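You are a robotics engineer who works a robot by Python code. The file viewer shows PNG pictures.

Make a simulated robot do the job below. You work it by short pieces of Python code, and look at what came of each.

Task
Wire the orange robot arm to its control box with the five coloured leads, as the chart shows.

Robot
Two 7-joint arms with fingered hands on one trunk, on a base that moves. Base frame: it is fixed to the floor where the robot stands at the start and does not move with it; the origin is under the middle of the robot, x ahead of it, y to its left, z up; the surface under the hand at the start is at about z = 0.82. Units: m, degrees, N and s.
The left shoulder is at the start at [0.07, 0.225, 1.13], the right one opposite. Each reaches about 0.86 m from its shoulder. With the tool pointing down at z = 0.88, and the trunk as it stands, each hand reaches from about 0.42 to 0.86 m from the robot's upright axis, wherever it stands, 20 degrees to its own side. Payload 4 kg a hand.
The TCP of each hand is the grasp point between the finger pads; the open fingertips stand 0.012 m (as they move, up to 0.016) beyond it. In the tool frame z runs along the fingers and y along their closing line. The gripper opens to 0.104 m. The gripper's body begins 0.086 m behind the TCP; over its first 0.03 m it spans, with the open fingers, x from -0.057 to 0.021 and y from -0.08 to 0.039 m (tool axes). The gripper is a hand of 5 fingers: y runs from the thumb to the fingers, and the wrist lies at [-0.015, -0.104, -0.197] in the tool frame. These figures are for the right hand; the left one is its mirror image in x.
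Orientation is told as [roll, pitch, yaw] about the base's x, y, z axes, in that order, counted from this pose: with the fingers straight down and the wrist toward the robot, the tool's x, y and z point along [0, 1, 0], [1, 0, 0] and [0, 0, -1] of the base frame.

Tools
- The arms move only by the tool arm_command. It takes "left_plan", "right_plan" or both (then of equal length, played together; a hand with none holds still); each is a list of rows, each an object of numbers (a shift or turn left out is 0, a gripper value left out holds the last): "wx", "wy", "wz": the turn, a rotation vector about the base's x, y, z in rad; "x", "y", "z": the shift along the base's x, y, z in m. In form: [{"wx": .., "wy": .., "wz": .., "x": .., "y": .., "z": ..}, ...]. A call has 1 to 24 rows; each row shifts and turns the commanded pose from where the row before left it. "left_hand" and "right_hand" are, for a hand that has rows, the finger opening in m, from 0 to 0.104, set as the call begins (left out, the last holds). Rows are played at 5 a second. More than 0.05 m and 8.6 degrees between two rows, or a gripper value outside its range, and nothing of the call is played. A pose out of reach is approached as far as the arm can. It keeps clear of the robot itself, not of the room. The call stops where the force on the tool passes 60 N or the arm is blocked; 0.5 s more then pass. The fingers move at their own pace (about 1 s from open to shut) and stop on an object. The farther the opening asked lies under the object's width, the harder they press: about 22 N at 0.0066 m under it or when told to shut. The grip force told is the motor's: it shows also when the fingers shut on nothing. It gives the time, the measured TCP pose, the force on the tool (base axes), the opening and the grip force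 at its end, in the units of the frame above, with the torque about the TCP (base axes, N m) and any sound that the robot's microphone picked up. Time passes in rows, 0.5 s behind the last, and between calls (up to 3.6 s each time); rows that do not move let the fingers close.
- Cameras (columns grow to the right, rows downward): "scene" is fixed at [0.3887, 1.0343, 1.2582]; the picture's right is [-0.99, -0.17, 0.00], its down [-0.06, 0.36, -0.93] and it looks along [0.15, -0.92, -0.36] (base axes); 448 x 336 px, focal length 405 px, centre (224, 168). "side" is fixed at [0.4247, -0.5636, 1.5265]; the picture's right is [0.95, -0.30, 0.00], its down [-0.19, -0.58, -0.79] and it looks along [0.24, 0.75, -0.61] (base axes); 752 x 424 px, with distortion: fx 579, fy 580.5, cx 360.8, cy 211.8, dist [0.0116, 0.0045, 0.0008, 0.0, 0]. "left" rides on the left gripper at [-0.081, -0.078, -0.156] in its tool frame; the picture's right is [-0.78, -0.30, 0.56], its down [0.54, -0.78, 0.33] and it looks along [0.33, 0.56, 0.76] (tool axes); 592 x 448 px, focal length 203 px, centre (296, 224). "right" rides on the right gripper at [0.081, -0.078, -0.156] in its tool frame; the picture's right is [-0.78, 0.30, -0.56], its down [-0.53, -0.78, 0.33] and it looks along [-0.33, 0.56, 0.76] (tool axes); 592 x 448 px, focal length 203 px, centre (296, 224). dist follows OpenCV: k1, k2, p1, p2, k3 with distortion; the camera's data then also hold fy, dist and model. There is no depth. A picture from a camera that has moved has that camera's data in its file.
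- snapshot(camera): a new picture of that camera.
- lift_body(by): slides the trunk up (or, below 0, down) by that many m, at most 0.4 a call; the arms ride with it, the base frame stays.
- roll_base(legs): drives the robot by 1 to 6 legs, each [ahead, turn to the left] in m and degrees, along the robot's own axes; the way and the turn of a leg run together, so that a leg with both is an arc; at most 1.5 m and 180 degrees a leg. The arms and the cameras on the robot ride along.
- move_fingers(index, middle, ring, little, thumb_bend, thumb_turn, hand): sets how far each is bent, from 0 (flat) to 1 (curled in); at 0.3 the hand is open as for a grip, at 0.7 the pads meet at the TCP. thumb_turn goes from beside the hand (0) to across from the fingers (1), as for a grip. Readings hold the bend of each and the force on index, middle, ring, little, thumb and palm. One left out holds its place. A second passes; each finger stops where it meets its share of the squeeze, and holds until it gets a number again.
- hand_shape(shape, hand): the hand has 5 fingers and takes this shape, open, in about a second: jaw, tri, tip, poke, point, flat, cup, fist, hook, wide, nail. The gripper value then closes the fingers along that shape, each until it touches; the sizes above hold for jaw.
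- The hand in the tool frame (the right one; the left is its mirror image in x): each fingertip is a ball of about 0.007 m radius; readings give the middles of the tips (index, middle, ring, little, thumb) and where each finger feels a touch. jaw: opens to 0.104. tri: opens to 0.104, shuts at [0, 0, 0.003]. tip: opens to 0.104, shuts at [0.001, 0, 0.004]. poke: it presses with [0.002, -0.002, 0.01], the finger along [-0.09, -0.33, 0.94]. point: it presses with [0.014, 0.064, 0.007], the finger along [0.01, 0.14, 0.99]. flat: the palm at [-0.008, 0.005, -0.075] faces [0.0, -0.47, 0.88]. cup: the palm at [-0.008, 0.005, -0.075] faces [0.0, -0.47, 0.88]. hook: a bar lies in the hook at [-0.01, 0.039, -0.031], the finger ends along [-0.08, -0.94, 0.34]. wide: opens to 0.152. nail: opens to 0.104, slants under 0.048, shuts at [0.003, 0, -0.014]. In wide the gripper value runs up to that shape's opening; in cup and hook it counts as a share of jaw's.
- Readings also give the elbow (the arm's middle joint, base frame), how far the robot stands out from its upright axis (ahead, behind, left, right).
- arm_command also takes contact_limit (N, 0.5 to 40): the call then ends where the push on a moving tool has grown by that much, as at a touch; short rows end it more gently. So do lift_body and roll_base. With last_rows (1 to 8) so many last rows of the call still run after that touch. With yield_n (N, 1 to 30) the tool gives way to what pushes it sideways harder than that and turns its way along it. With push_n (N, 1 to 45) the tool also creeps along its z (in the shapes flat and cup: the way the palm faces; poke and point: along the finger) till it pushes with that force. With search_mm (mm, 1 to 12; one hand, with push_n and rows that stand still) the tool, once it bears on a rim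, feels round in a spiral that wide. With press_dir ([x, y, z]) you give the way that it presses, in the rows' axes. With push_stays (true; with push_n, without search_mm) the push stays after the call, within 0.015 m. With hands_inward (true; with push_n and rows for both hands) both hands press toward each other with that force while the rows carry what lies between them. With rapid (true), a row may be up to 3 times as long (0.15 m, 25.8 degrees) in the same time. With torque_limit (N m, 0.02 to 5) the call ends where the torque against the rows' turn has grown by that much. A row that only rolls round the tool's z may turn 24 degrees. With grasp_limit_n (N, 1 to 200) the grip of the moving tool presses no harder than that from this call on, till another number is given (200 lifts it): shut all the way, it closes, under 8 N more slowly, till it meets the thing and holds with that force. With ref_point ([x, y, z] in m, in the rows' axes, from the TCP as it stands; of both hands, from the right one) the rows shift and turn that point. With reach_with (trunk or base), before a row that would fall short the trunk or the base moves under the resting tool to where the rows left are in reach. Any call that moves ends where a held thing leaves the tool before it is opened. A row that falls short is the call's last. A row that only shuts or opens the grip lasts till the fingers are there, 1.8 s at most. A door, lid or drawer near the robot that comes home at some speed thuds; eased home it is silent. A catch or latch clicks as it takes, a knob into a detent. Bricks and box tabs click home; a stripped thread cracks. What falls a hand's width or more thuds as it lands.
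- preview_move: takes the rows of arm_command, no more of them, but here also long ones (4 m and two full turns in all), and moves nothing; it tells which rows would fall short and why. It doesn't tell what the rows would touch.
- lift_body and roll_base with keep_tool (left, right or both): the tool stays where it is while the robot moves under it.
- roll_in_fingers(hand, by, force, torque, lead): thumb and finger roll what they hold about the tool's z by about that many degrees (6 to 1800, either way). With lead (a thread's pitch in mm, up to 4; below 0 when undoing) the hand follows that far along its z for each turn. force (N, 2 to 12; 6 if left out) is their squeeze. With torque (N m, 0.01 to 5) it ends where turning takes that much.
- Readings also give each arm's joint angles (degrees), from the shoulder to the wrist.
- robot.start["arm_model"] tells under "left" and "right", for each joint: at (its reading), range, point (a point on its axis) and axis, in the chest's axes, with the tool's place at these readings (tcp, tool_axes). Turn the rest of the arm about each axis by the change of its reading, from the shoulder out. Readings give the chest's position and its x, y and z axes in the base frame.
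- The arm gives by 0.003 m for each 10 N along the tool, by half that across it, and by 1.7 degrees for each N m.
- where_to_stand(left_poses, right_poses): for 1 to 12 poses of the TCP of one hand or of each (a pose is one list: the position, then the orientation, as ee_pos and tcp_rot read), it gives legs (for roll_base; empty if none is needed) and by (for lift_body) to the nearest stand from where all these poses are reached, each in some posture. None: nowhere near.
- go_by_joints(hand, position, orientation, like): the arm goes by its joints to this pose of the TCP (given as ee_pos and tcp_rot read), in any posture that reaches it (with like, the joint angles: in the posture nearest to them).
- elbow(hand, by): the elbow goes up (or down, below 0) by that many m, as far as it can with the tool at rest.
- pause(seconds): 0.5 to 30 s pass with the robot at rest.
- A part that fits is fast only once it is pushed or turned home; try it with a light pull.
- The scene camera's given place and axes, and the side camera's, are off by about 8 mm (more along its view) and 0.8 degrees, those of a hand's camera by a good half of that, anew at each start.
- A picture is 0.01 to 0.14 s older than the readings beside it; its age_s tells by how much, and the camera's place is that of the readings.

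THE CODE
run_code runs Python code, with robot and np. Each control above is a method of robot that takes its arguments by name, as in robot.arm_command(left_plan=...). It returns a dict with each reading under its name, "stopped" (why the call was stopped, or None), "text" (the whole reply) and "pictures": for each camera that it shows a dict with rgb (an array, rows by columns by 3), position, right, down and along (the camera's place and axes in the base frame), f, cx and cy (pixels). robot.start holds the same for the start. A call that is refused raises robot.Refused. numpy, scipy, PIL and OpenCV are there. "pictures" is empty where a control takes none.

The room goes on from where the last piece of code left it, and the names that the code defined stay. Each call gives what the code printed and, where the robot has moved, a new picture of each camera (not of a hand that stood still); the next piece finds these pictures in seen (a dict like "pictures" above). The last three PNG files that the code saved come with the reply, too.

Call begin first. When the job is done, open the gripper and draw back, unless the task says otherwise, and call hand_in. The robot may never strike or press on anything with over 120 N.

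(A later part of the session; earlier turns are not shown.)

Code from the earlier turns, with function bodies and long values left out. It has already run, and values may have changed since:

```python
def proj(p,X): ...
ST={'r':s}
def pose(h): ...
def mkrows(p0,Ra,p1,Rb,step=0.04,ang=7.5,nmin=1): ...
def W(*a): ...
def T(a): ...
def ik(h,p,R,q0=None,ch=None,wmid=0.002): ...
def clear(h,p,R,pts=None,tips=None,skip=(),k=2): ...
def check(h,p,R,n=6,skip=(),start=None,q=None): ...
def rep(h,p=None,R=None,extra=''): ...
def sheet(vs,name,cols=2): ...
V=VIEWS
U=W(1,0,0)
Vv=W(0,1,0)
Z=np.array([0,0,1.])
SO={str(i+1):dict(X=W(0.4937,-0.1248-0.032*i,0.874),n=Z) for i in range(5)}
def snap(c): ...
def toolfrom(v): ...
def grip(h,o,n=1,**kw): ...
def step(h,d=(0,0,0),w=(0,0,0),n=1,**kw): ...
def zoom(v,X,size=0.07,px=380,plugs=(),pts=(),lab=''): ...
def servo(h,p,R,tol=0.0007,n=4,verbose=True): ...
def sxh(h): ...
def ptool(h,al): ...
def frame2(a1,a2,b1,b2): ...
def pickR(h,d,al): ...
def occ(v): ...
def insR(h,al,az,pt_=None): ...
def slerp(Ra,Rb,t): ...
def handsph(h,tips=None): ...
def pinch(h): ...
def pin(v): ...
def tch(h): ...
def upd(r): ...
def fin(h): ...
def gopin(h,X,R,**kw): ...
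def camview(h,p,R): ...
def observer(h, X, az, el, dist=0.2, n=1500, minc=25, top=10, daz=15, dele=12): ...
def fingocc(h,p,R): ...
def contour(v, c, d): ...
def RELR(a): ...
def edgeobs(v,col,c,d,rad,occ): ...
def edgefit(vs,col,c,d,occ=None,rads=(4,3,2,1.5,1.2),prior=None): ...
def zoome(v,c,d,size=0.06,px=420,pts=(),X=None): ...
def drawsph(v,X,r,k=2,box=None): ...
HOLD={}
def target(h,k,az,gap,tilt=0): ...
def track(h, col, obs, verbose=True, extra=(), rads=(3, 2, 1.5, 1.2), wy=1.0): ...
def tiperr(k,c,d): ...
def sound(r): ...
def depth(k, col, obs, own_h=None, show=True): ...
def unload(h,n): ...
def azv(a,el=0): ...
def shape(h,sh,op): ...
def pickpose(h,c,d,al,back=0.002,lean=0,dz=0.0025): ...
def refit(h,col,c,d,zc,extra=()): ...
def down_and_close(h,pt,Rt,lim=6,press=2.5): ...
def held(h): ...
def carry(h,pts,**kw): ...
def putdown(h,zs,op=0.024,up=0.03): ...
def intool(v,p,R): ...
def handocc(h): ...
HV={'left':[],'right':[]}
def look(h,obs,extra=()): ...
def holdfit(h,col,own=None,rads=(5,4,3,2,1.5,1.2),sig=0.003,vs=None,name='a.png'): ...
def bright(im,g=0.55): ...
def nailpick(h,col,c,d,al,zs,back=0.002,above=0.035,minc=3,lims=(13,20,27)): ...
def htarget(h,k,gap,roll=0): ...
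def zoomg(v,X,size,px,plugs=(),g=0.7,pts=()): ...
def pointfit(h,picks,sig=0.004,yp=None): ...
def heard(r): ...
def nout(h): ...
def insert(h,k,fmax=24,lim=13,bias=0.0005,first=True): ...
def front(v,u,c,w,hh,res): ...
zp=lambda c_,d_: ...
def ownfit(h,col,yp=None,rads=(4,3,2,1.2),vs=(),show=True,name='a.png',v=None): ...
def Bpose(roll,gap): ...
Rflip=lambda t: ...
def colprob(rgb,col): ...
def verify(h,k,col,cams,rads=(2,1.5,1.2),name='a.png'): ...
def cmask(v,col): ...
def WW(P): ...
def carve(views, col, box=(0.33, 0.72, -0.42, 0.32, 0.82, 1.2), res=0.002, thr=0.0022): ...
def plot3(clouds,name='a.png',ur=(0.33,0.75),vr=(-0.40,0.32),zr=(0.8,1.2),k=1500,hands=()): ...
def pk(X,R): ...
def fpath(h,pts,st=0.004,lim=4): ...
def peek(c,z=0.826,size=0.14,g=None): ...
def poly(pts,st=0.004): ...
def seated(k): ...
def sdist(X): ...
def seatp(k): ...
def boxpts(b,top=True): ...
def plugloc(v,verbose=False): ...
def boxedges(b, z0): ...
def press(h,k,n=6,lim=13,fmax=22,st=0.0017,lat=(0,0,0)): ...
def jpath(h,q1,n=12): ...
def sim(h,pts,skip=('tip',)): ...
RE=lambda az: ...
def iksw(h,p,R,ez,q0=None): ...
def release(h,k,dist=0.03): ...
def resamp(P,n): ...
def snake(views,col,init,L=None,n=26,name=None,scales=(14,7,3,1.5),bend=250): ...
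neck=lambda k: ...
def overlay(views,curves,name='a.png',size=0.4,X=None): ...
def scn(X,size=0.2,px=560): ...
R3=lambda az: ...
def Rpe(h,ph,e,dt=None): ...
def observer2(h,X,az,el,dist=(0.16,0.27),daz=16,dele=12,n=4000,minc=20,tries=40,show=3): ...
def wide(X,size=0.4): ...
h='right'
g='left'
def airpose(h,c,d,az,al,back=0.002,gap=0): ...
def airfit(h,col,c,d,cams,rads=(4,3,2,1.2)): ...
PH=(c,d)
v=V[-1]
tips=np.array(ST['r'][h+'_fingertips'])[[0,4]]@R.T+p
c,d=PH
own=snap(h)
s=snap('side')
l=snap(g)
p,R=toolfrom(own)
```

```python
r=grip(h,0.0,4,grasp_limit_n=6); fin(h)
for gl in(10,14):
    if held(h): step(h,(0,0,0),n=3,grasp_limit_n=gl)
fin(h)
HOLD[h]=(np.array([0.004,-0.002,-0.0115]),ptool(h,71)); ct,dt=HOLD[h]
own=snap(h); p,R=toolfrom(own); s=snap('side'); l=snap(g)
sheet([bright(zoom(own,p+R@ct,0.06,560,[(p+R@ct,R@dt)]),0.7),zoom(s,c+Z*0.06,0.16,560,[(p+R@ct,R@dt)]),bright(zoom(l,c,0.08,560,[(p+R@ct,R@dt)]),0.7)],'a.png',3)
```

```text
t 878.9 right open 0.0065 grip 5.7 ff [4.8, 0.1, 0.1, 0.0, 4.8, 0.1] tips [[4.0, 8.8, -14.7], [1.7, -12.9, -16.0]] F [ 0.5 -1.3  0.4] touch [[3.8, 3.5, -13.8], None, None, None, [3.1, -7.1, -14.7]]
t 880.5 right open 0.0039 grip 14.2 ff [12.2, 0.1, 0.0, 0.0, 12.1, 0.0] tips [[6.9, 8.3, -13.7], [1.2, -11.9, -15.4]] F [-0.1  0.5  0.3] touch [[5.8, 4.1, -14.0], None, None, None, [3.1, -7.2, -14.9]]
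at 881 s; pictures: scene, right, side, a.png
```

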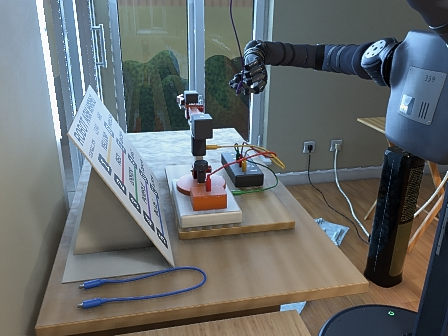

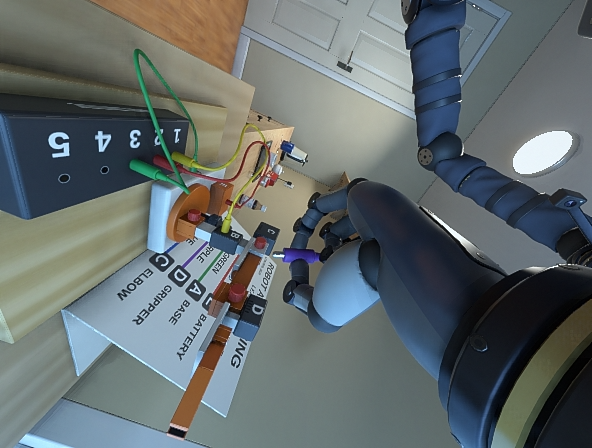

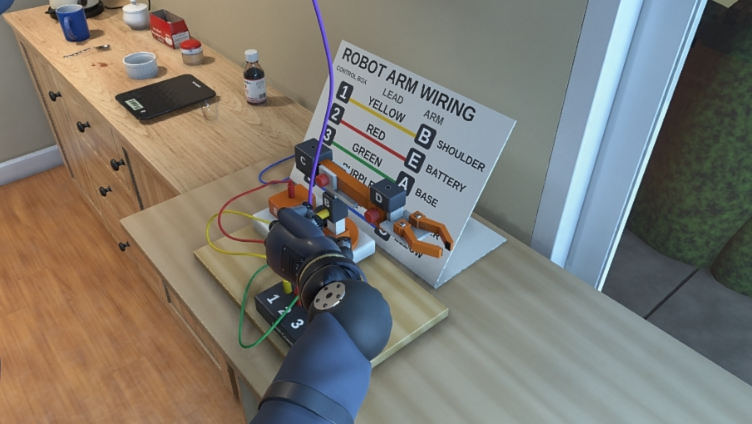

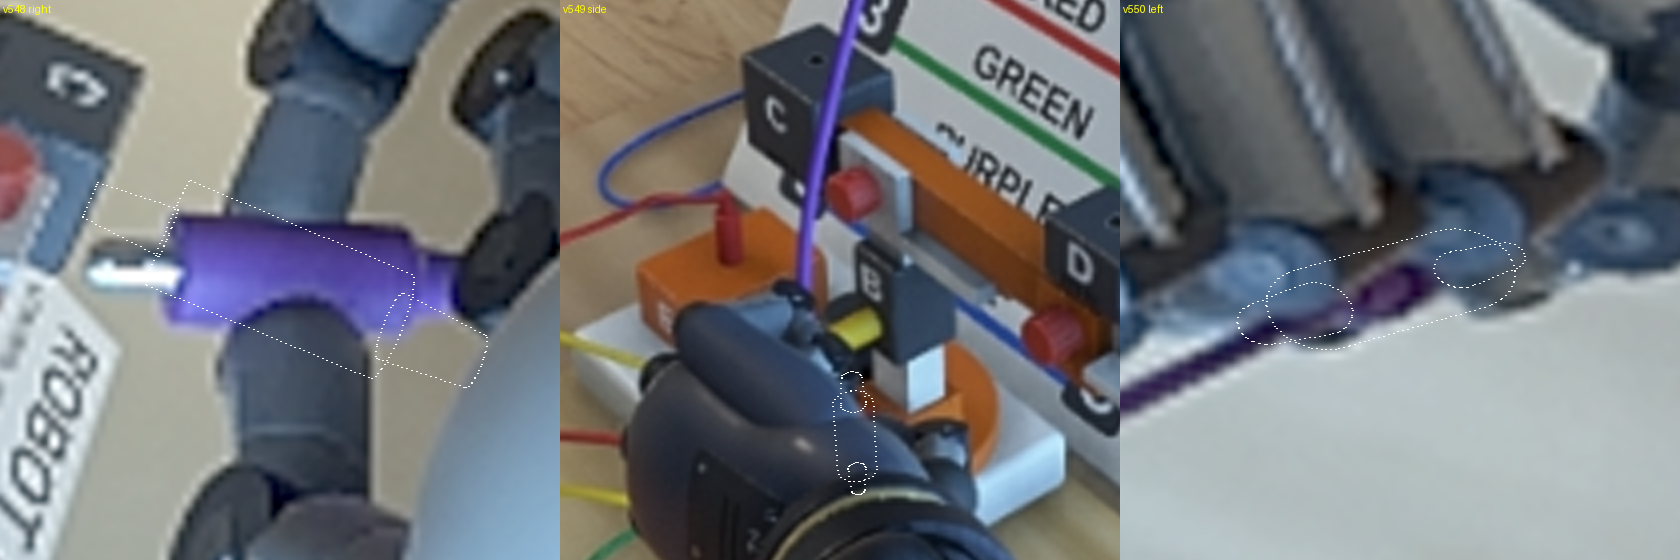

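```python
print((np.array(ST['r'][h+'_fingertips'])*1000).round(1))
step(h,(0,0,0),n=4,grasp_limit_n=5); fin(h); print((np.array(ST['r'][h+'_fingertips'])*1000).round(1))
def three(h,g,name='a.png'):
    ct,dt=HOLD[h]; own=snap(h); p,R=toolfrom(own); s=snap('side'); l=snap(g); c=p+R@ct
    sheet([bright(zoom(own,c,0.06,560,[(c,R@dt)]),0.7),zoom(s,c+Z*0.03,0.16,560,[(c,R@dt)]),bright(zoom(l,c,0.09,560,[(c,R@dt)]),0.7)],name,3)
three(h,g)
```

```text
[[  6.9   8.3 -13.7]
 [ -9.5  -1.7 -57.8]
 [-25.3  -4.5 -65.5]
 [-37.7  -6.1 -70.4]
 [  1.2 -11.9 -15.4]]
t 881.6 right open 0.0046 grip 5.5 ff [6.4, 0.0, 0.0, 0.0, 6.3, 0.1] tips [[3.4, 8.2, -13.4], [3.5, -13.2, -15.1]] F [-0.2  1.2  0. ] touch [[4.0, 4.4, -14.0], None, None, None, [3.5, -7.2, -14.3]]
[[  3.4   8.2 -13.4]
 [ -9.5  -1.7 -57.8]
 [-25.3  -4.5 -65.5]
 [-37.7  -6.1 -70.4]
 [  3.5 -13.2 -15.1]]
at 882 s; pictures: scene, side, a.png
```

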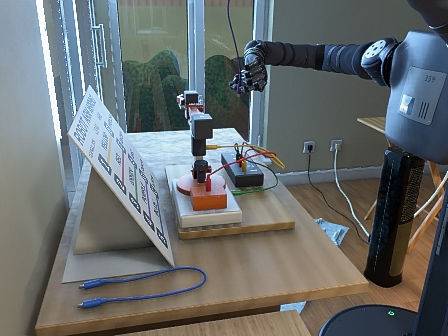

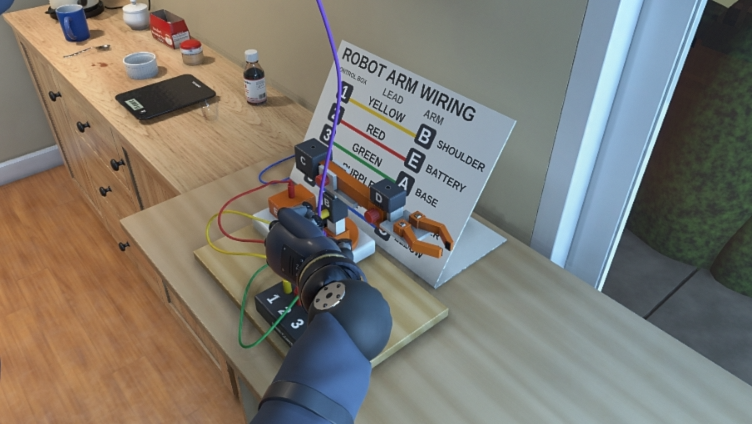

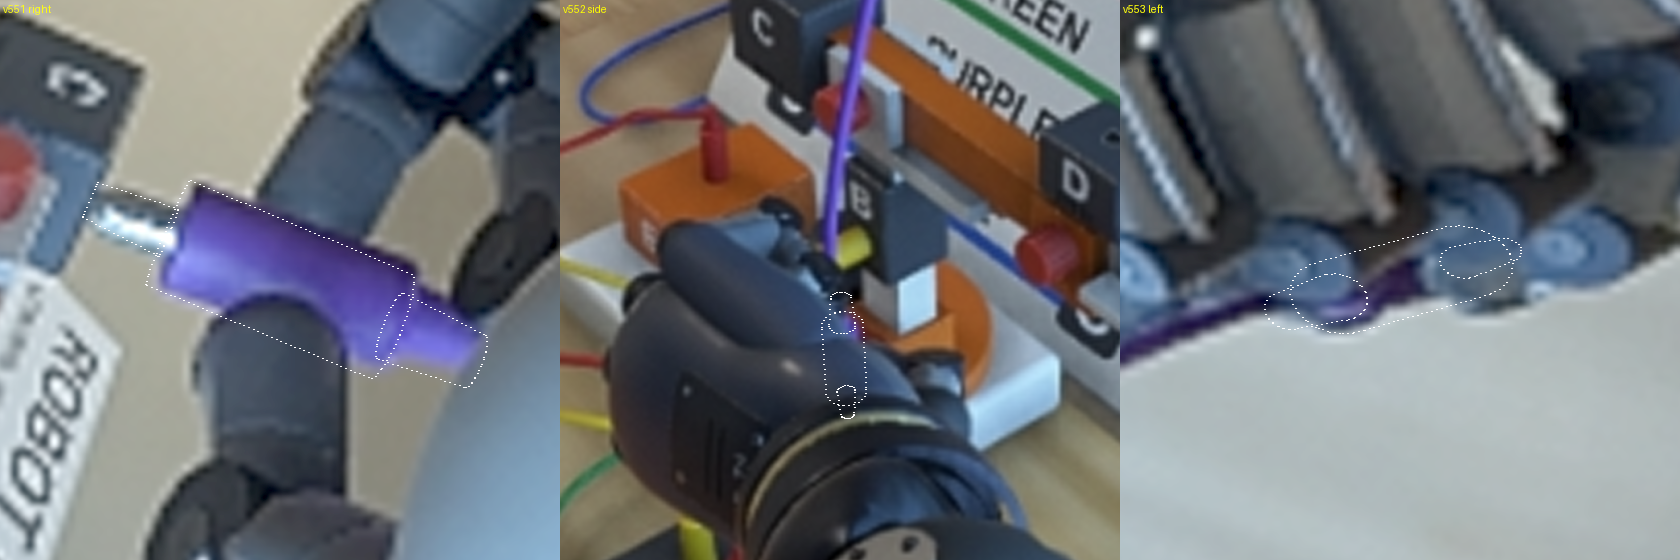

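```python
HOLD[h]=(np.array([0.0042,-0.0016,-0.0135]),ptool(h,71))
pi,Ri=target(h,'4',35,0.015); print(check(h,pi,Ri,skip=('tip',)))
p,R=target(h,'4',35,-0.012); print(clear(h,p,R,tips=0.008,k=4,skip=('tip',)))
for X,ph,e in[(W(0.53,-0.16,1.21),145,55),(W(0.54,-0.15,1.20),150,50),(W(0.54,-0.17,1.19),140,45),(W(0.55,-0.17,1.19),130,50)]:
    Rl=Rpe(g,ph,e); pl=X-Rl@pinch(g); v=camview(g,pl,Rl); D=T(v['position']-SO['4']['X'])
    print(proj(v,SO['4']['X']).round(0),'az',np.degrees(np.arctan2(D[1],D[0])).round(),'el',np.degrees(np.arcsin(D[2]/np.linalg.norm(D))).round(),np.linalg.norm(D).round(3),check(g,pl,Rl))
```

```text
([(10, 'plug3', 'index'), (11, 'grnc', 'index'), np.float64(1.0)], 28, np.float64(0.0), array([   9.,   37.,    4.,  107.,  106.,  -75., -137.]))
[(4, 'cbox', 'index'), (9, 'plug3', 'index'), (16, 'grnc', 'index'), (17, 'table', 'cam')]
[440. 215.] az 100.0 el 64.0 0.468 ([(103, 'other', 'index'), (151, 'Dbox', 'tip_index'), np.float64(1.0)], 21, np.float64(0.0), array([106.,   0., -66.,  60., 112., -76., -69.]))
[424. 216.] az 99.0 el 64.0 0.47 ([(105, 'other', 'index'), (140, 'Dbox', 'tip_index'), np.float64(1.0)], 21, np.float64(0.0), array([106.,  -0., -67.,  57., 112., -78., -65.]))
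[413. 231.] az 90.0 el 66.0 0.464 ([(89, 'other', 'index'), (127, 'Dbox', 'tip_thumb'), np.float64(1.0)], 12, np.float64(0.0), array([108., -11., -67.,  37., 118., -88., -80.]))
[421. 221.] az 82.0 el 63.0 0.46 ([(94, 'other', 'index'), (125, 'Dbox', 'tip_thumb'), np.float64(1.0)], 9, np.float64(0.0), array([108., -14., -64.,  27., 119., -93., -95.]))
at 882 s; pictures: none, as the robot has not moved
```

```python
for az in(-5,-15,-25,-35):
    p,R=target('left','D',az,-0.012); q,e,mg,pts=ik('left',p,R); print(az,q.round(0),round(e,1),round(mg),clear('left',p,R,pts,tips=0.008,k=4,skip=('tip',)))
def go2(tl,tr,step=0.012,ang=5):
    a=mkrows(*pose('left'),*tl,step,ang); b=mkrows(*pose('right'),*tr,step,ang); n=max(len(a),len(b))
    a=mkrows(*pose('left'),*tl,step,ang,n); b=mkrows(*pose('right'),*tr,step,ang,n)
    for i in range(0,n,24):
        r=upd(robot.arm_command(left_plan=a[i:i+24],right_plan=b[i:i+24]))
        if r['stopped']: break
    rep('left',*tl); rep('right',*tr); return r
def at(h,X,R): return X-R@pinch(h),R
```

```text
-5 [ 88.   0. -81.  83.  34. -46. -18.] 0.0 23 [(7, 'Dbox', 'index'), (28, 'grip', 'index'), (34, 'arm', 'thumb'), (48, 'other', 'index')]
-15 [ 86.   3. -79.  82.  46. -37. -35.] 0.0 26 [(6, 'Dbox', 'index'), (28, 'grip', 'index'), (34, 'arm', 'thumb'), (50, 'other', 'index')]
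-25 [ 85.   5. -76.  79.  68. -32. -60.] 0.0 28 [(5, 'Dbox', 'index'), (28, 'grip', 'index'), (34, 'arm', 'thumb'), (56, 'other', 'index')]
-35 [ 81.   4. -69.  73.  90. -36. -90.] 0.0 27 [(4, 'Dbox', 'index'), (28, 'grip', 'index'), (34, 'arm', 'thumb'), (50, 'Cbox', 'cam')]
at 882 s; pictures: none, as the robot has not moved
```

```python
Rr=Rpe('right',212,88); RD=lambda az:target('left','D',az,0)[1]
go2(at('left',W(0.50,-0.20,1.27),RD(-32)),at('right',W(0.48,-0.285,0.965),Rr)); fin('left'); fin('right')
h='left'; g='right'
if held(h) and held(g):
    ok=carry(h,[(W(0.585,-0.205,1.16),RD(-32)),(W(0.612,-0.213,1.115),RD(-32))],minc=5)
    nh=verify(h,'D','purple',('side',),rads=(4,3,2,1.5,1.2))
```

```text
left T [ 0.5097 -0.2086  1.2662] err [-2.2 -0.4 -0.1] 0.3deg F [ 1.1  0.5 -0.8] open 0.0044 grip 6.3 q [114  10 -77  88  94 -38 -55] 
right T [ 0.49   -0.277   0.9613] err [-2.  -0.4 -0.8] 0.5deg F [-0.6 -1.3  0.4] open 0.0042 grip 5.5 q [  30   85  -41  108  159  -49 -166] 
t 884.5 left open 0.0044 grip 6.3 ff [5.3, 0.1, 0.0, 0.0, 5.0, 0.0] tips [[-4.5, 6.5, -14.1], [-3.5, -13.4, -15.2]] F [ 1.1  0.5 -0.8] touch [[-2.7, 3.5, -11.4], None, None, None, [-2.6, -7.1, -11.3]]
t 884.5 right open 0.0042 grip 5.5 ff [5.6, 0.0, 0.0, 0.0, 5.6, 0.0] tips [[4.2, 8.7, -12.4], [2.8, -13.0, -15.2]] F [-0.6 -1.3  0.4] touch [[3.3, 4.5, -13.4], None, None, None, [2.8, -7.4, -13.6]]
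left T [ 0.5989 -0.2134  1.1551] err [ 2.  -0.1 -1.2] 0.4deg F [-0.3  0.7 -0.9] open 0.0044 grip 6.6 q [ 99   8 -80  79  94 -32 -73] [(89, 'Dbox', 'index'), (114, 'grip', 'index'), np.float64(1.0)]
left T [ 0.6221 -0.2209  1.1107] err [-1.7  0.3 -0.6] 0.3deg F [-1.6  0.9  0.2] open 0.0044 grip 6.1 q [ 93   6 -81  74  95 -29 -80] [(43, 'Dbox', 'index'), (67, 'grip', 'index'), np.float64(1.0)]
t 888.6 left open 0.0044 grip 6.1 ff [5.2, 0.0, 0.1, 0.0, 5.0, 0.1] tips [[-4.5, 6.5, -14.1], [-3.5, -13.4, -15.2]] F [-1.6  0.9  0.2] touch [[-3.3, 3.0, -11.2], None, None, None, [-2.6, -7.4, -11.3]]
by hand: tip rel socket D [-1.9  0.9 27.9] tilt 0.2 [-0.001 -0.004 -1.   ]
by sight: tip rel socket D [ 0.7 -4.2 26.4] tilt 7.5 [-0.078 -0.105 -0.991]
n [17, 27] med 0.13 tipsd 0.60mm angsd 0.9 bias [-0.04 -0.28] lm [10, 1]
at 889 s; pictures: scene, right, left, side, a.png
```

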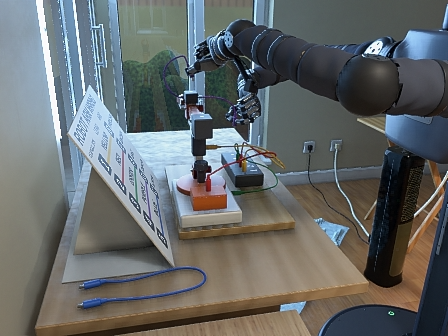

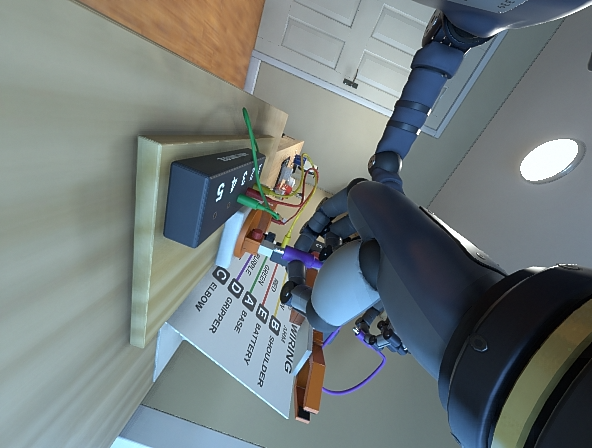

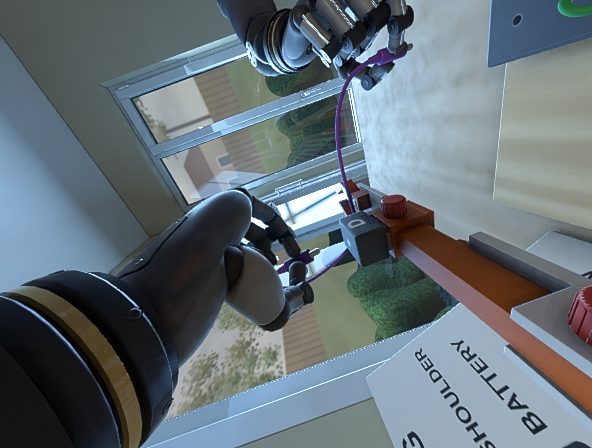

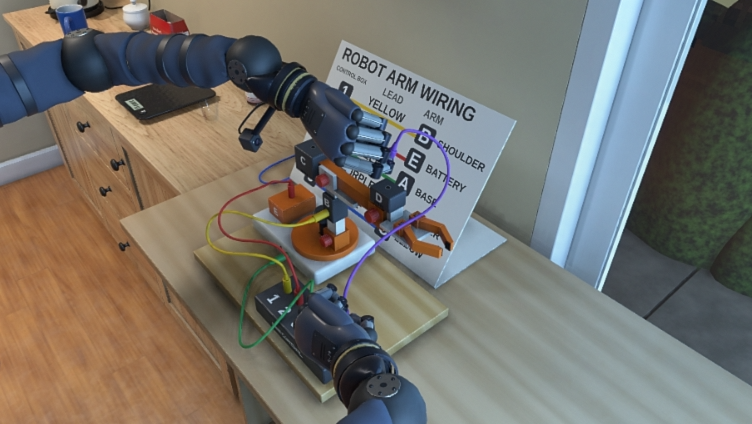

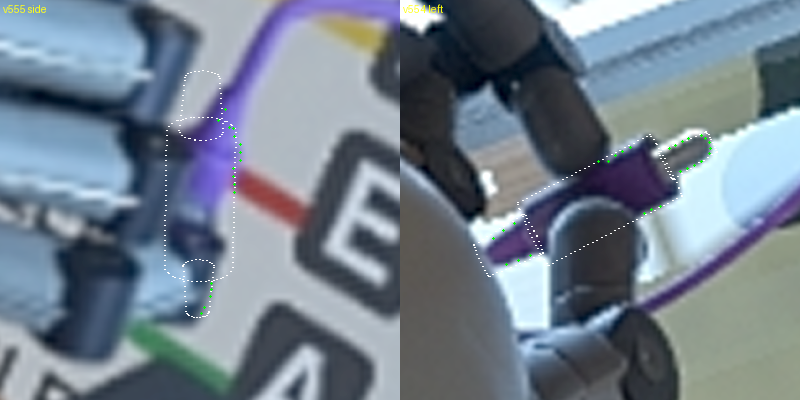

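```python
ok=carry(h,[(W(0.61,-0.205,1.135),RD(-60))],minc=5)
HV[h]=[]; own=look(h,'side',(g,)); ct,dt=HOLD[h]
sheet([zoomg(v,ct,0.07,560,[(ct,dt)]) for v in HV[h]+[own]],'a.png',3)
```

```text
left T [ 0.6187 -0.2199  1.1328] err [ 2.1 -2.   1.5] 0.4deg F [-1.4  0.3  0.1] open 0.0045 grip 6.7 q [  91   -4  -66   44  131  -64 -134] [(46, 'Dbox', 'index'), (69, 'Cbox', 'cam'), np.float64(0.17)]
t 890.4 left open 0.0045 grip 6.7 ff [6.1, 0.0, 0.1, 0.1, 6.1, 0.1] tips [[-4.3, 7.6, -13.7], [-3.2, -12.5, -16.3]] F [-1.4  0.3  0.1] touch [[-2.3, 3.4, -10.4], None, None, None, [-2.9, -6.7, -10.3]]
lm 1 [9, 11]
at 890 s; pictures: scene, left, side, a.png
```

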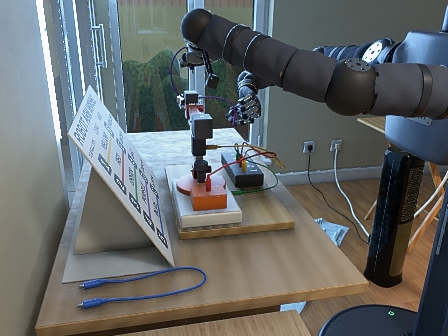

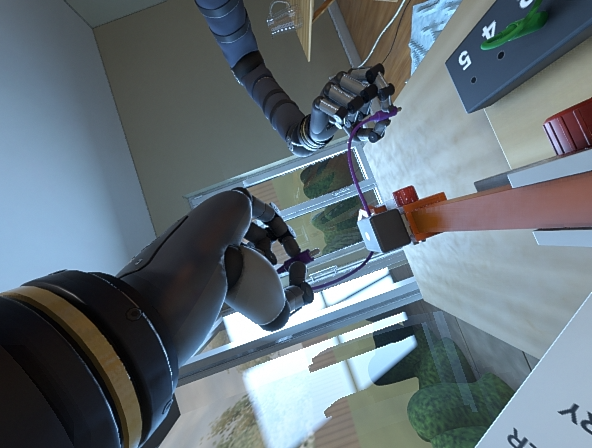

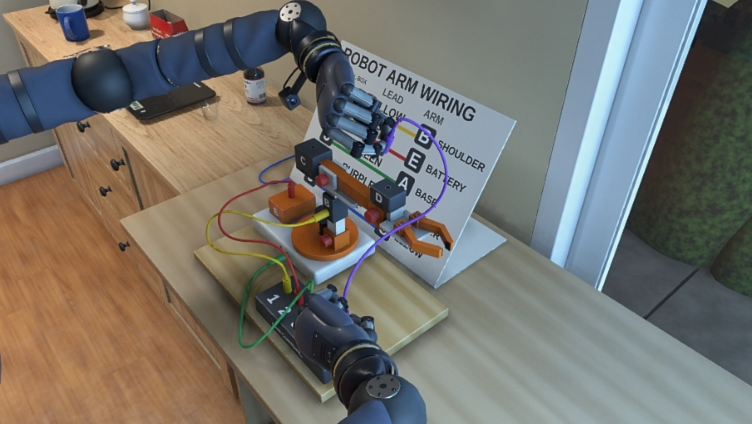

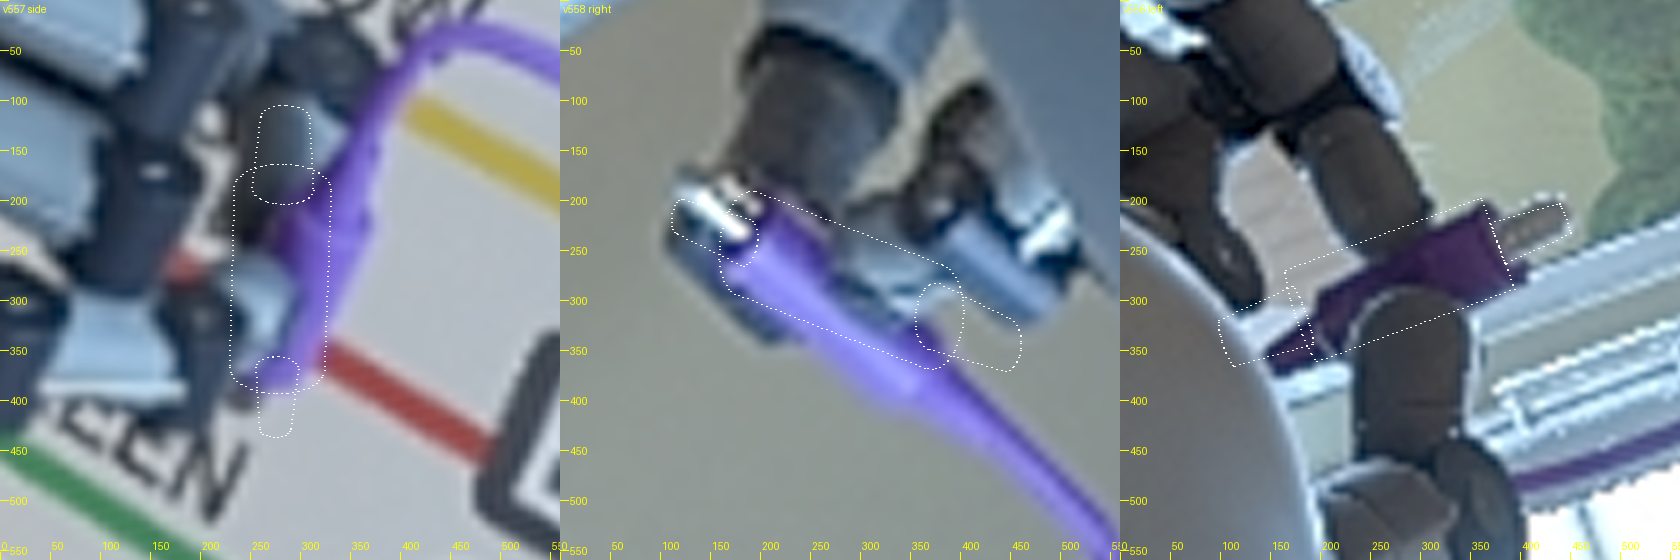

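```python
HOLD[h]=(np.array([-0.003,-0.002,-0.0088]),ptool(h,88))
holdfit(h,'purple',own,rads=(5,4,3,2,1.5,1.2))
for az in(-15,-25,-35):
  for tl in(0,-8,8):
    p,R=target('left','D',az,-0.012,tilt=tl); q,e,mg,pts=ik('left',p,R,[86,3,-79,82,46,-37,-35]); print(az,tl,q.round(0),round(e,1),round(mg),clear('left',p,R,pts,tips=0.008,k=4,skip=('tip',)))
```

```text
hold [-2.  -3.4 -9.5] [-0.996  0.02   0.086] alpha 85.0 tip moved [ 1.1 -1.   0.4] n [43, 26, 26] med 0.13 tipsd 0.37mm angsd 1.1 bias [ 0.05  0.07 -0.32]
-15 0 [ 77.   5. -78.  88.  13. -32. -25.] 0.0 28 [(3, 'Dbox', 'index'), (23, 'grip', 'index'), (30, 'arm', 'thumb'), (53, 'yelc', 'cam')]
-15 -8 [ 82.   4. -78.  85.  28. -35. -30.] 0.0 27 [(4, 'Dbox', 'index'), (25, 'grip', 'index'), (32, 'arm', 'thumb'), (70, 'knobU', 'thumb')]
-15 8 [ 73.   5. -78.  89.  -3. -30. -20.] 0.0 28 [(1, 'Dbox', 'index'), (21, 'grip', 'index'), (25, 'arm', 'thumb'), (32, 'redc', 'cam')]
-25 0 [ 77.   7. -76.  85.  34. -20. -47.] 0.0 30 [(1, 'Dbox', 'index'), (24, 'grip', 'index'), (29, 'arm', 'thumb'), (40, 'yelc', 'cam')]
-25 -8 [ 81.   6. -77.  83.  50. -25. -54.] 0.0 29 [(2, 'Dbox', 'index'), (25, 'grip', 'index'), (32, 'arm', 'thumb'), (59, 'knobU', 'cam')]
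-25 8 [ 73.   8. -76.  87.  14. -15. -37.] 0.0 31 [(-1, 'Dbox', 'index'), (20, 'yelc', 'cam'), (21, 'grip', 'index'), (23, 'arm', 'thumb')]
-35 0 [ 92.  10. -96.  80.  36.   2. -31.] 0.0 33 [(0, 'Dbox', 'index'), (24, 'grip', 'index'), (28, 'arm', 'thumb'), (33, 'knobU', 'cam')]
-35 -8 [ 78.   6. -71.  78.  86. -26. -94.] 0.0 29 [(2, 'Dbox', 'index'), (25, 'grip', 'index'), (32, 'arm', 'thumb'), (37, 'knobU', 'cam')]
-35 8 [ 80.  11. -85.  82. -19.   2.   7.] 0.0 34 [(-1, 'Dbox', 'index'), (13, 'yelc', 'cam'), (22, 'arm', 'thumb'), (22, 'grip', 'index')]
at 890 s; pictures: a.png
```

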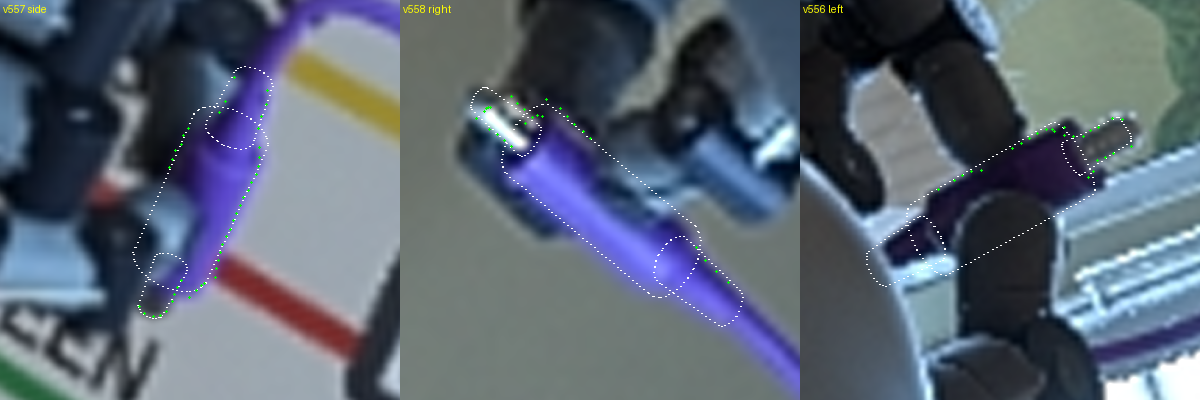

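```python
pa,Ra_=target(h,'D',-25,0.035,tilt=-18); pb,Rb_=target(h,'D',-22,0.014,tilt=-4)
sim(h,[(pa+Ra_@pinch(h),Ra_),(pb+Rb_@pinch(h),Rb_)])
ok=carry(h,[(pa+Ra_@pinch(h),Ra_),(pb+Rb_@pinch(h),Rb_)],minc=5)
nh=verify(h,'D','purple',('side',g),rads=(4,3,2,1.5,1.2))
```

```text
[ 0.62 -0.22  1.12] ([(49, 'Dbox', 'index'), (73, 'grip', 'index'), np.float64(1.0)], 19, np.float64(0.0), array([ 91.,   4., -76.,  76.,  73., -34., -62.]))
[ 0.61 -0.22  1.1 ] ([(27, 'Dbox', 'index'), (51, 'grip', 'index'), np.float64(1.0)], 27, np.float64(0.0), array([ 82.,   6., -77.,  85.,  38., -26., -42.]))
left T [ 0.6277 -0.2211  1.1167] err [-0.6  2.9 -1.1] 0.4deg F [ 0.1  1.4 -0.2] open 0.0041 grip 6.8 q [ 115    3 -110   76  102   -9  -59] [(49, 'Dbox', 'index'), (73, 'grip', 'index'), np.float64(1.0)]
left T [ 0.6242 -0.2228  1.1015] err [ 0.2 -1.4  1.3] 0.4deg F [-0.7 -0.8  0.1] open 0.0042 grip 6.6 q [ 89   7 -86  85  30 -22 -26] [(27, 'Dbox', 'index'), (51, 'grip', 'index'), np.float64(1.0)]
t 893.9 left open 0.0042 grip 6.6 ff [5.7, 0.0, 0.0, 0.0, 5.5, 0.1] tips [[-3.2, 7.9, -13.7], [-3.2, -12.1, -15.3]] F [-0.7 -0.8  0.1] touch [[-2.3, 2.7, -9.2], None, None, None, [-2.0, -6.6, -9.9]]
by hand: tip rel socket D [-1.2 -0.8 13.3] tilt 4.2 [-0.071  0.019 -0.997]
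by sight: tip rel socket D [ 0.3 -1.3 13.2] tilt 5.0 [-0.046  0.073 -0.996]
n [17, 19, 32] med 0.11 tipsd 0.25mm angsd 0.7 bias [-0.23  0.04 -0.49] lm [11, 13, 0]
at 894 s; pictures: scene, left, side, a.png
```

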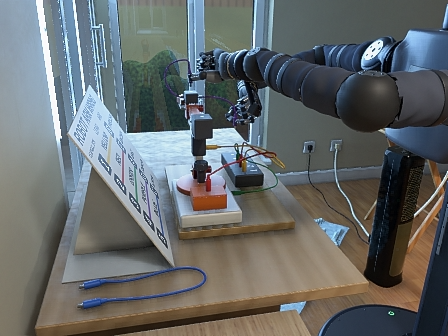

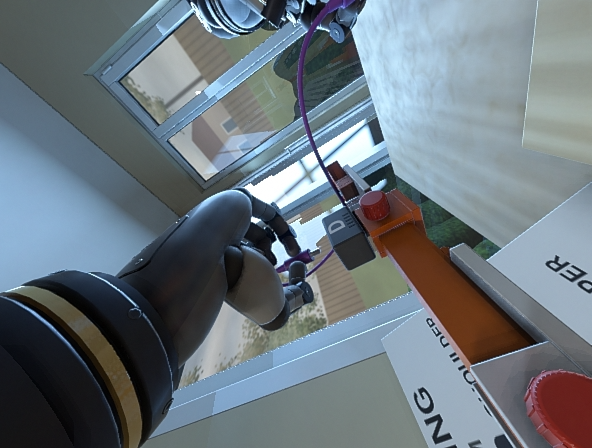

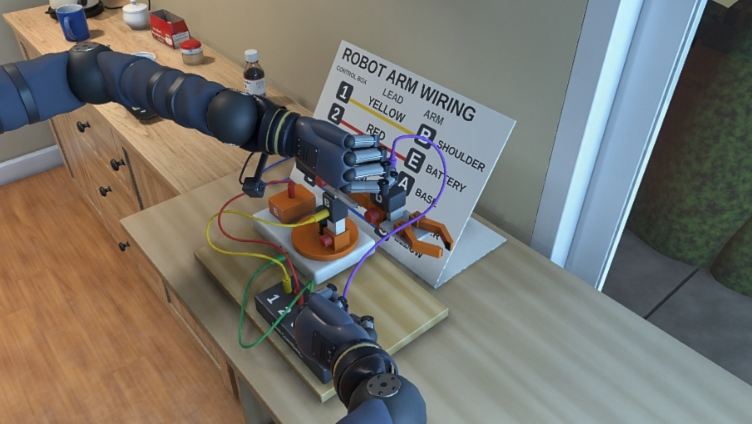

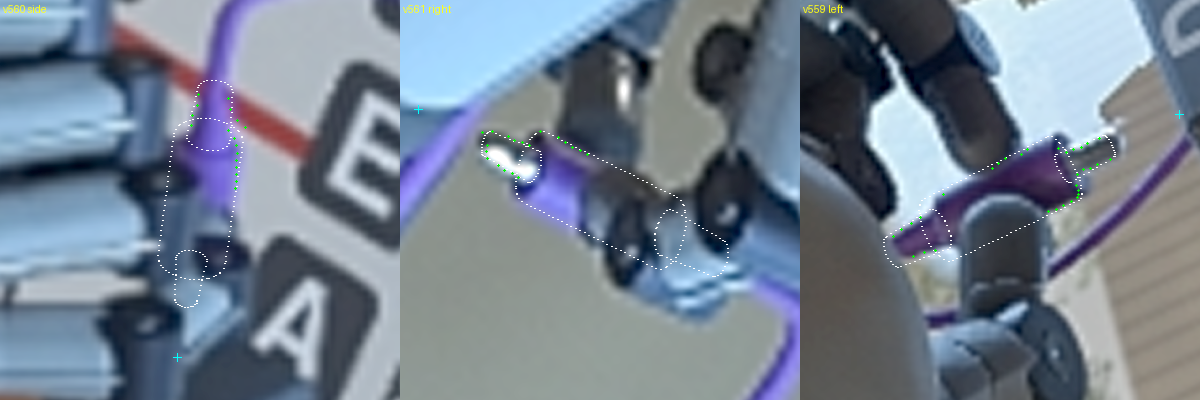

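```python
HOLD[h]=nh; print((nh[0]*1000).round(1),nh[1].round(3))
pi,Ri=target(h,'D',-22,0.0045,tilt=-2); servo(h,pi,Ri,n=2)
nh=verify(h,'D','purple',('side',g),rads=(3,2,1.5,1.2))
sheet([zoomg(v,SO['D']['X']+Z*0.005,0.075,560,pts=[SO['D']['X']]+[W(u,vv_,1.0639) for u in(0.594,0.636) for vv_ in(-0.235,-0.193)]) for v in V[-3:]],'b.png',3)
```

```text
[-1.9 -2.2 -8. ] [-0.995 -0.039  0.089]
servo left left over mm [-0.3 -1.3 -0.5] deg 0.4 lm 0
by hand: tip rel socket D [0.6 1.5 4.6] tilt 2.0 [-0.029  0.019 -0.999]
by sight: tip rel socket D [0.9 1.3 4.7] tilt 1.0 [-0.017  0.002 -1.   ]
n [14, 17, 36] med 0.09 tipsd 0.27mm angsd 0.7 bias [-0.43 -0.02 -0.59] lm [13, 12, 0]
at 894 s; pictures: scene, left, side, a.png, b.png
```

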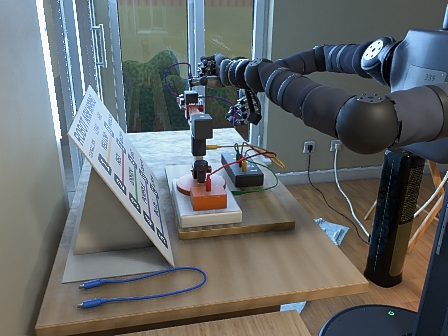

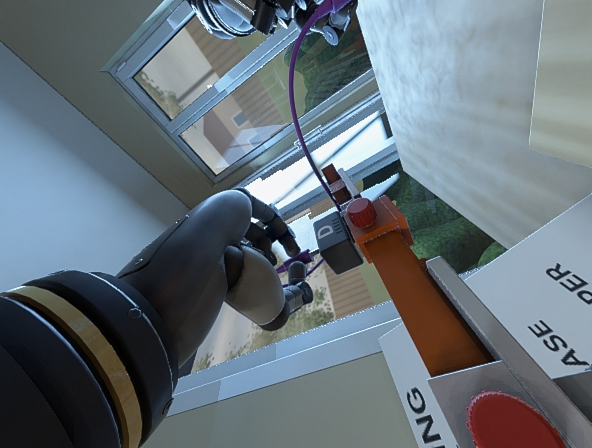

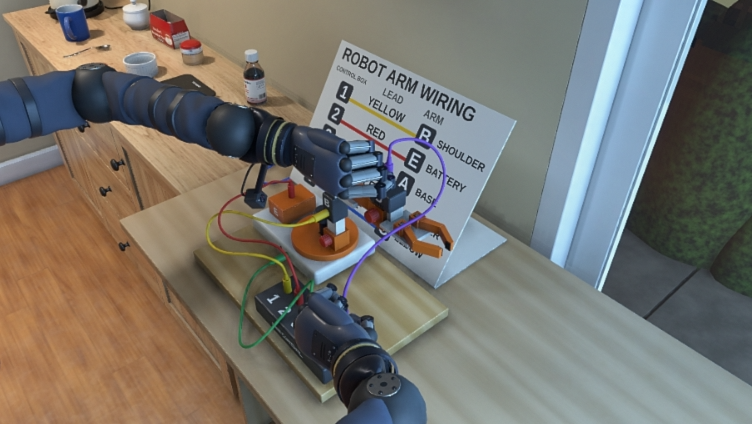

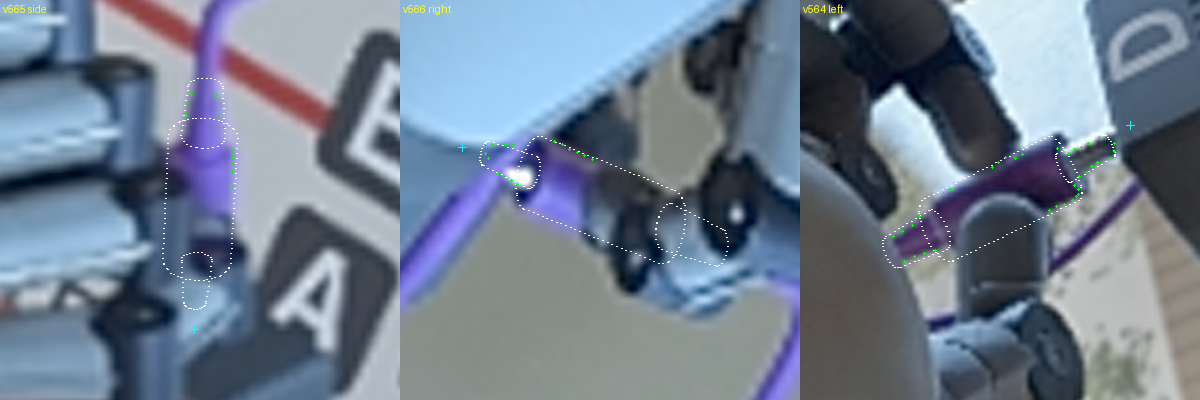

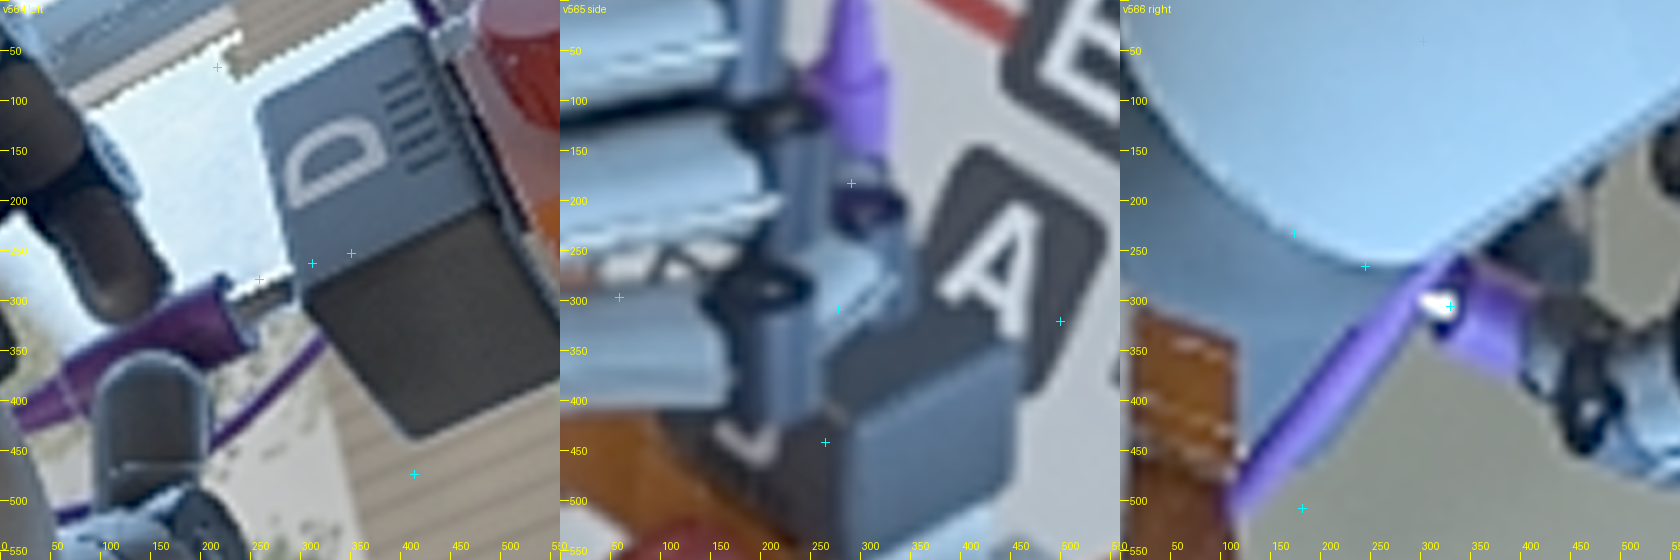

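```python
HOLD[h]=nh
step(h,-U*0.0006-Vv*0.001,n=2)
r=step(h,-Z*0.0085,n=14,contact_limit=3); fin(h); print(heard(r))
nh=verify(h,'D','purple',('side',g),rads=(3,2,1.5,1.2))
```

```text
STOPPED: stopped in row 13 (left hand): the force on the tool changed by as much as was asked; the commanded pose now lies on the row's line, as far along as t
t 898.4 left open 0.0039 grip 10.8 ff [7.5, 0.1, 0.0, 0.1, 9.6, 0.1] tips [[-4.2, 6.5, -13.2], [-1.9, -13.5, -14.6]] F [0.5 1.1 2.8] touch [[-2.1, 2.3, -10.4], None, None, None, [-6.0, -7.9, -9.6]]
[]
by hand: tip rel socket D [-0.2 -0.1 -2. ] tilt 0.9 [-0.015  0.001 -1.   ]
by sight: tip rel socket D [ 0.6  0.5 -1.7] tilt 2.8 [ 0.046 -0.015 -0.999]
n [16, 13, 27] med 0.14 tipsd 0.40mm angsd 0.9 bias [-0.27 -0.6  -0.44] lm [13, 12, 0]
at 898 s; pictures: scene, left, side, a.png
```

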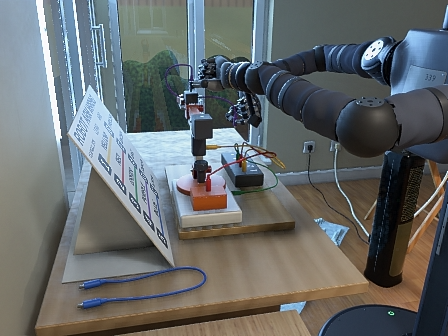

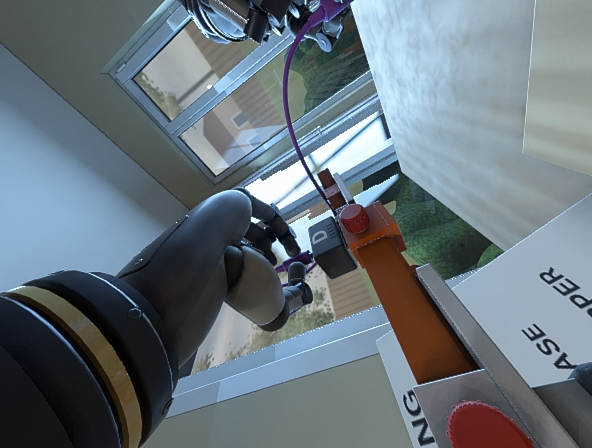

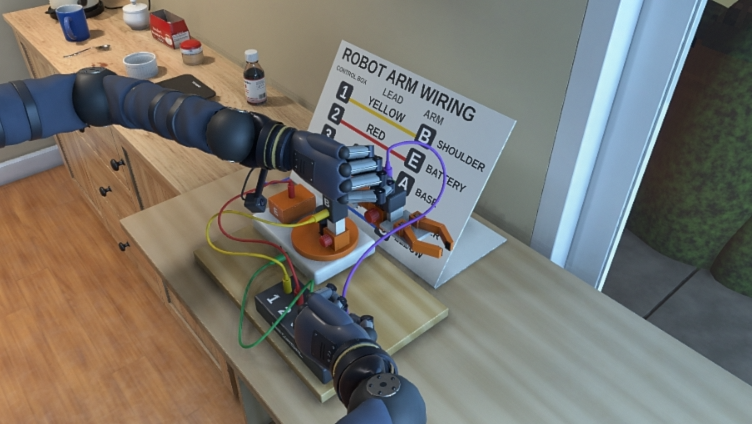

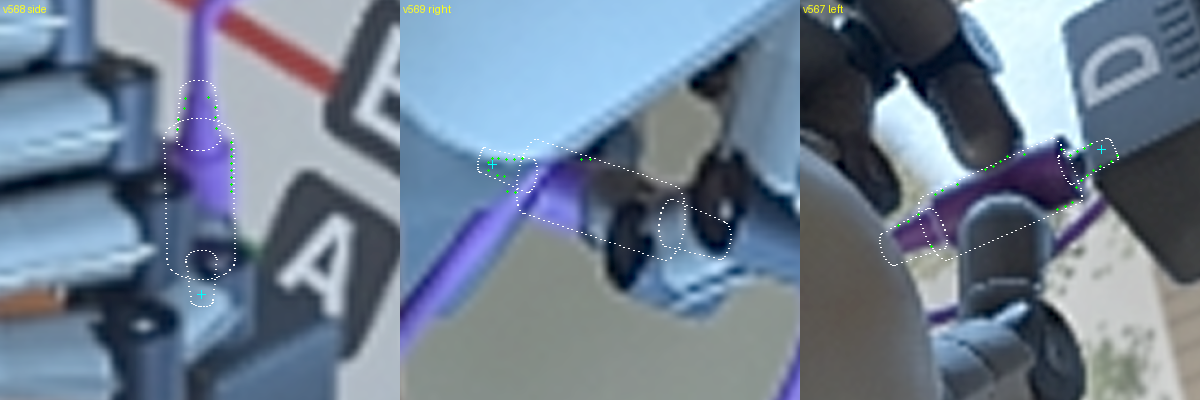

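```python
HOLD[h]=nh
sn=press(h,'D',n=3,lim=12,fmax=11,lat=U*0.00015); print(sn)
nh=verify(h,'D','purple',('side',),rads=(3,2,1.5,1.2))
```

```text
F [0.9 1.1 2.7] grip 12.1 [[-0.4, 2.2, -10.3], [-4.1, -8.0, -8.4]] []
F [1.3 1.2 3.9] grip 12.4 [[-1.4, 3.2, -10.2], [-4.8, -8.1, -8.6]] []
F [1. 1. 5.] grip 11.8 [[-1.5, 3.2, -10.0], [-5.2, -8.5, -8.7]] []
False
by hand: tip rel socket D [-1.1  0.1 -3.9] tilt 2.8 [ 0.047 -0.015 -0.999]
by sight: tip rel socket D [-1.4  0.4 -3.7] tilt 2.6 [ 0.044 -0.015 -0.999]
n [11, 25] med 0.10 tipsd 0.99mm angsd 1.5 bias [-0.11 -0.65] lm [13, 0]
at 901 s; pictures: scene, side, b.png, a.png
```

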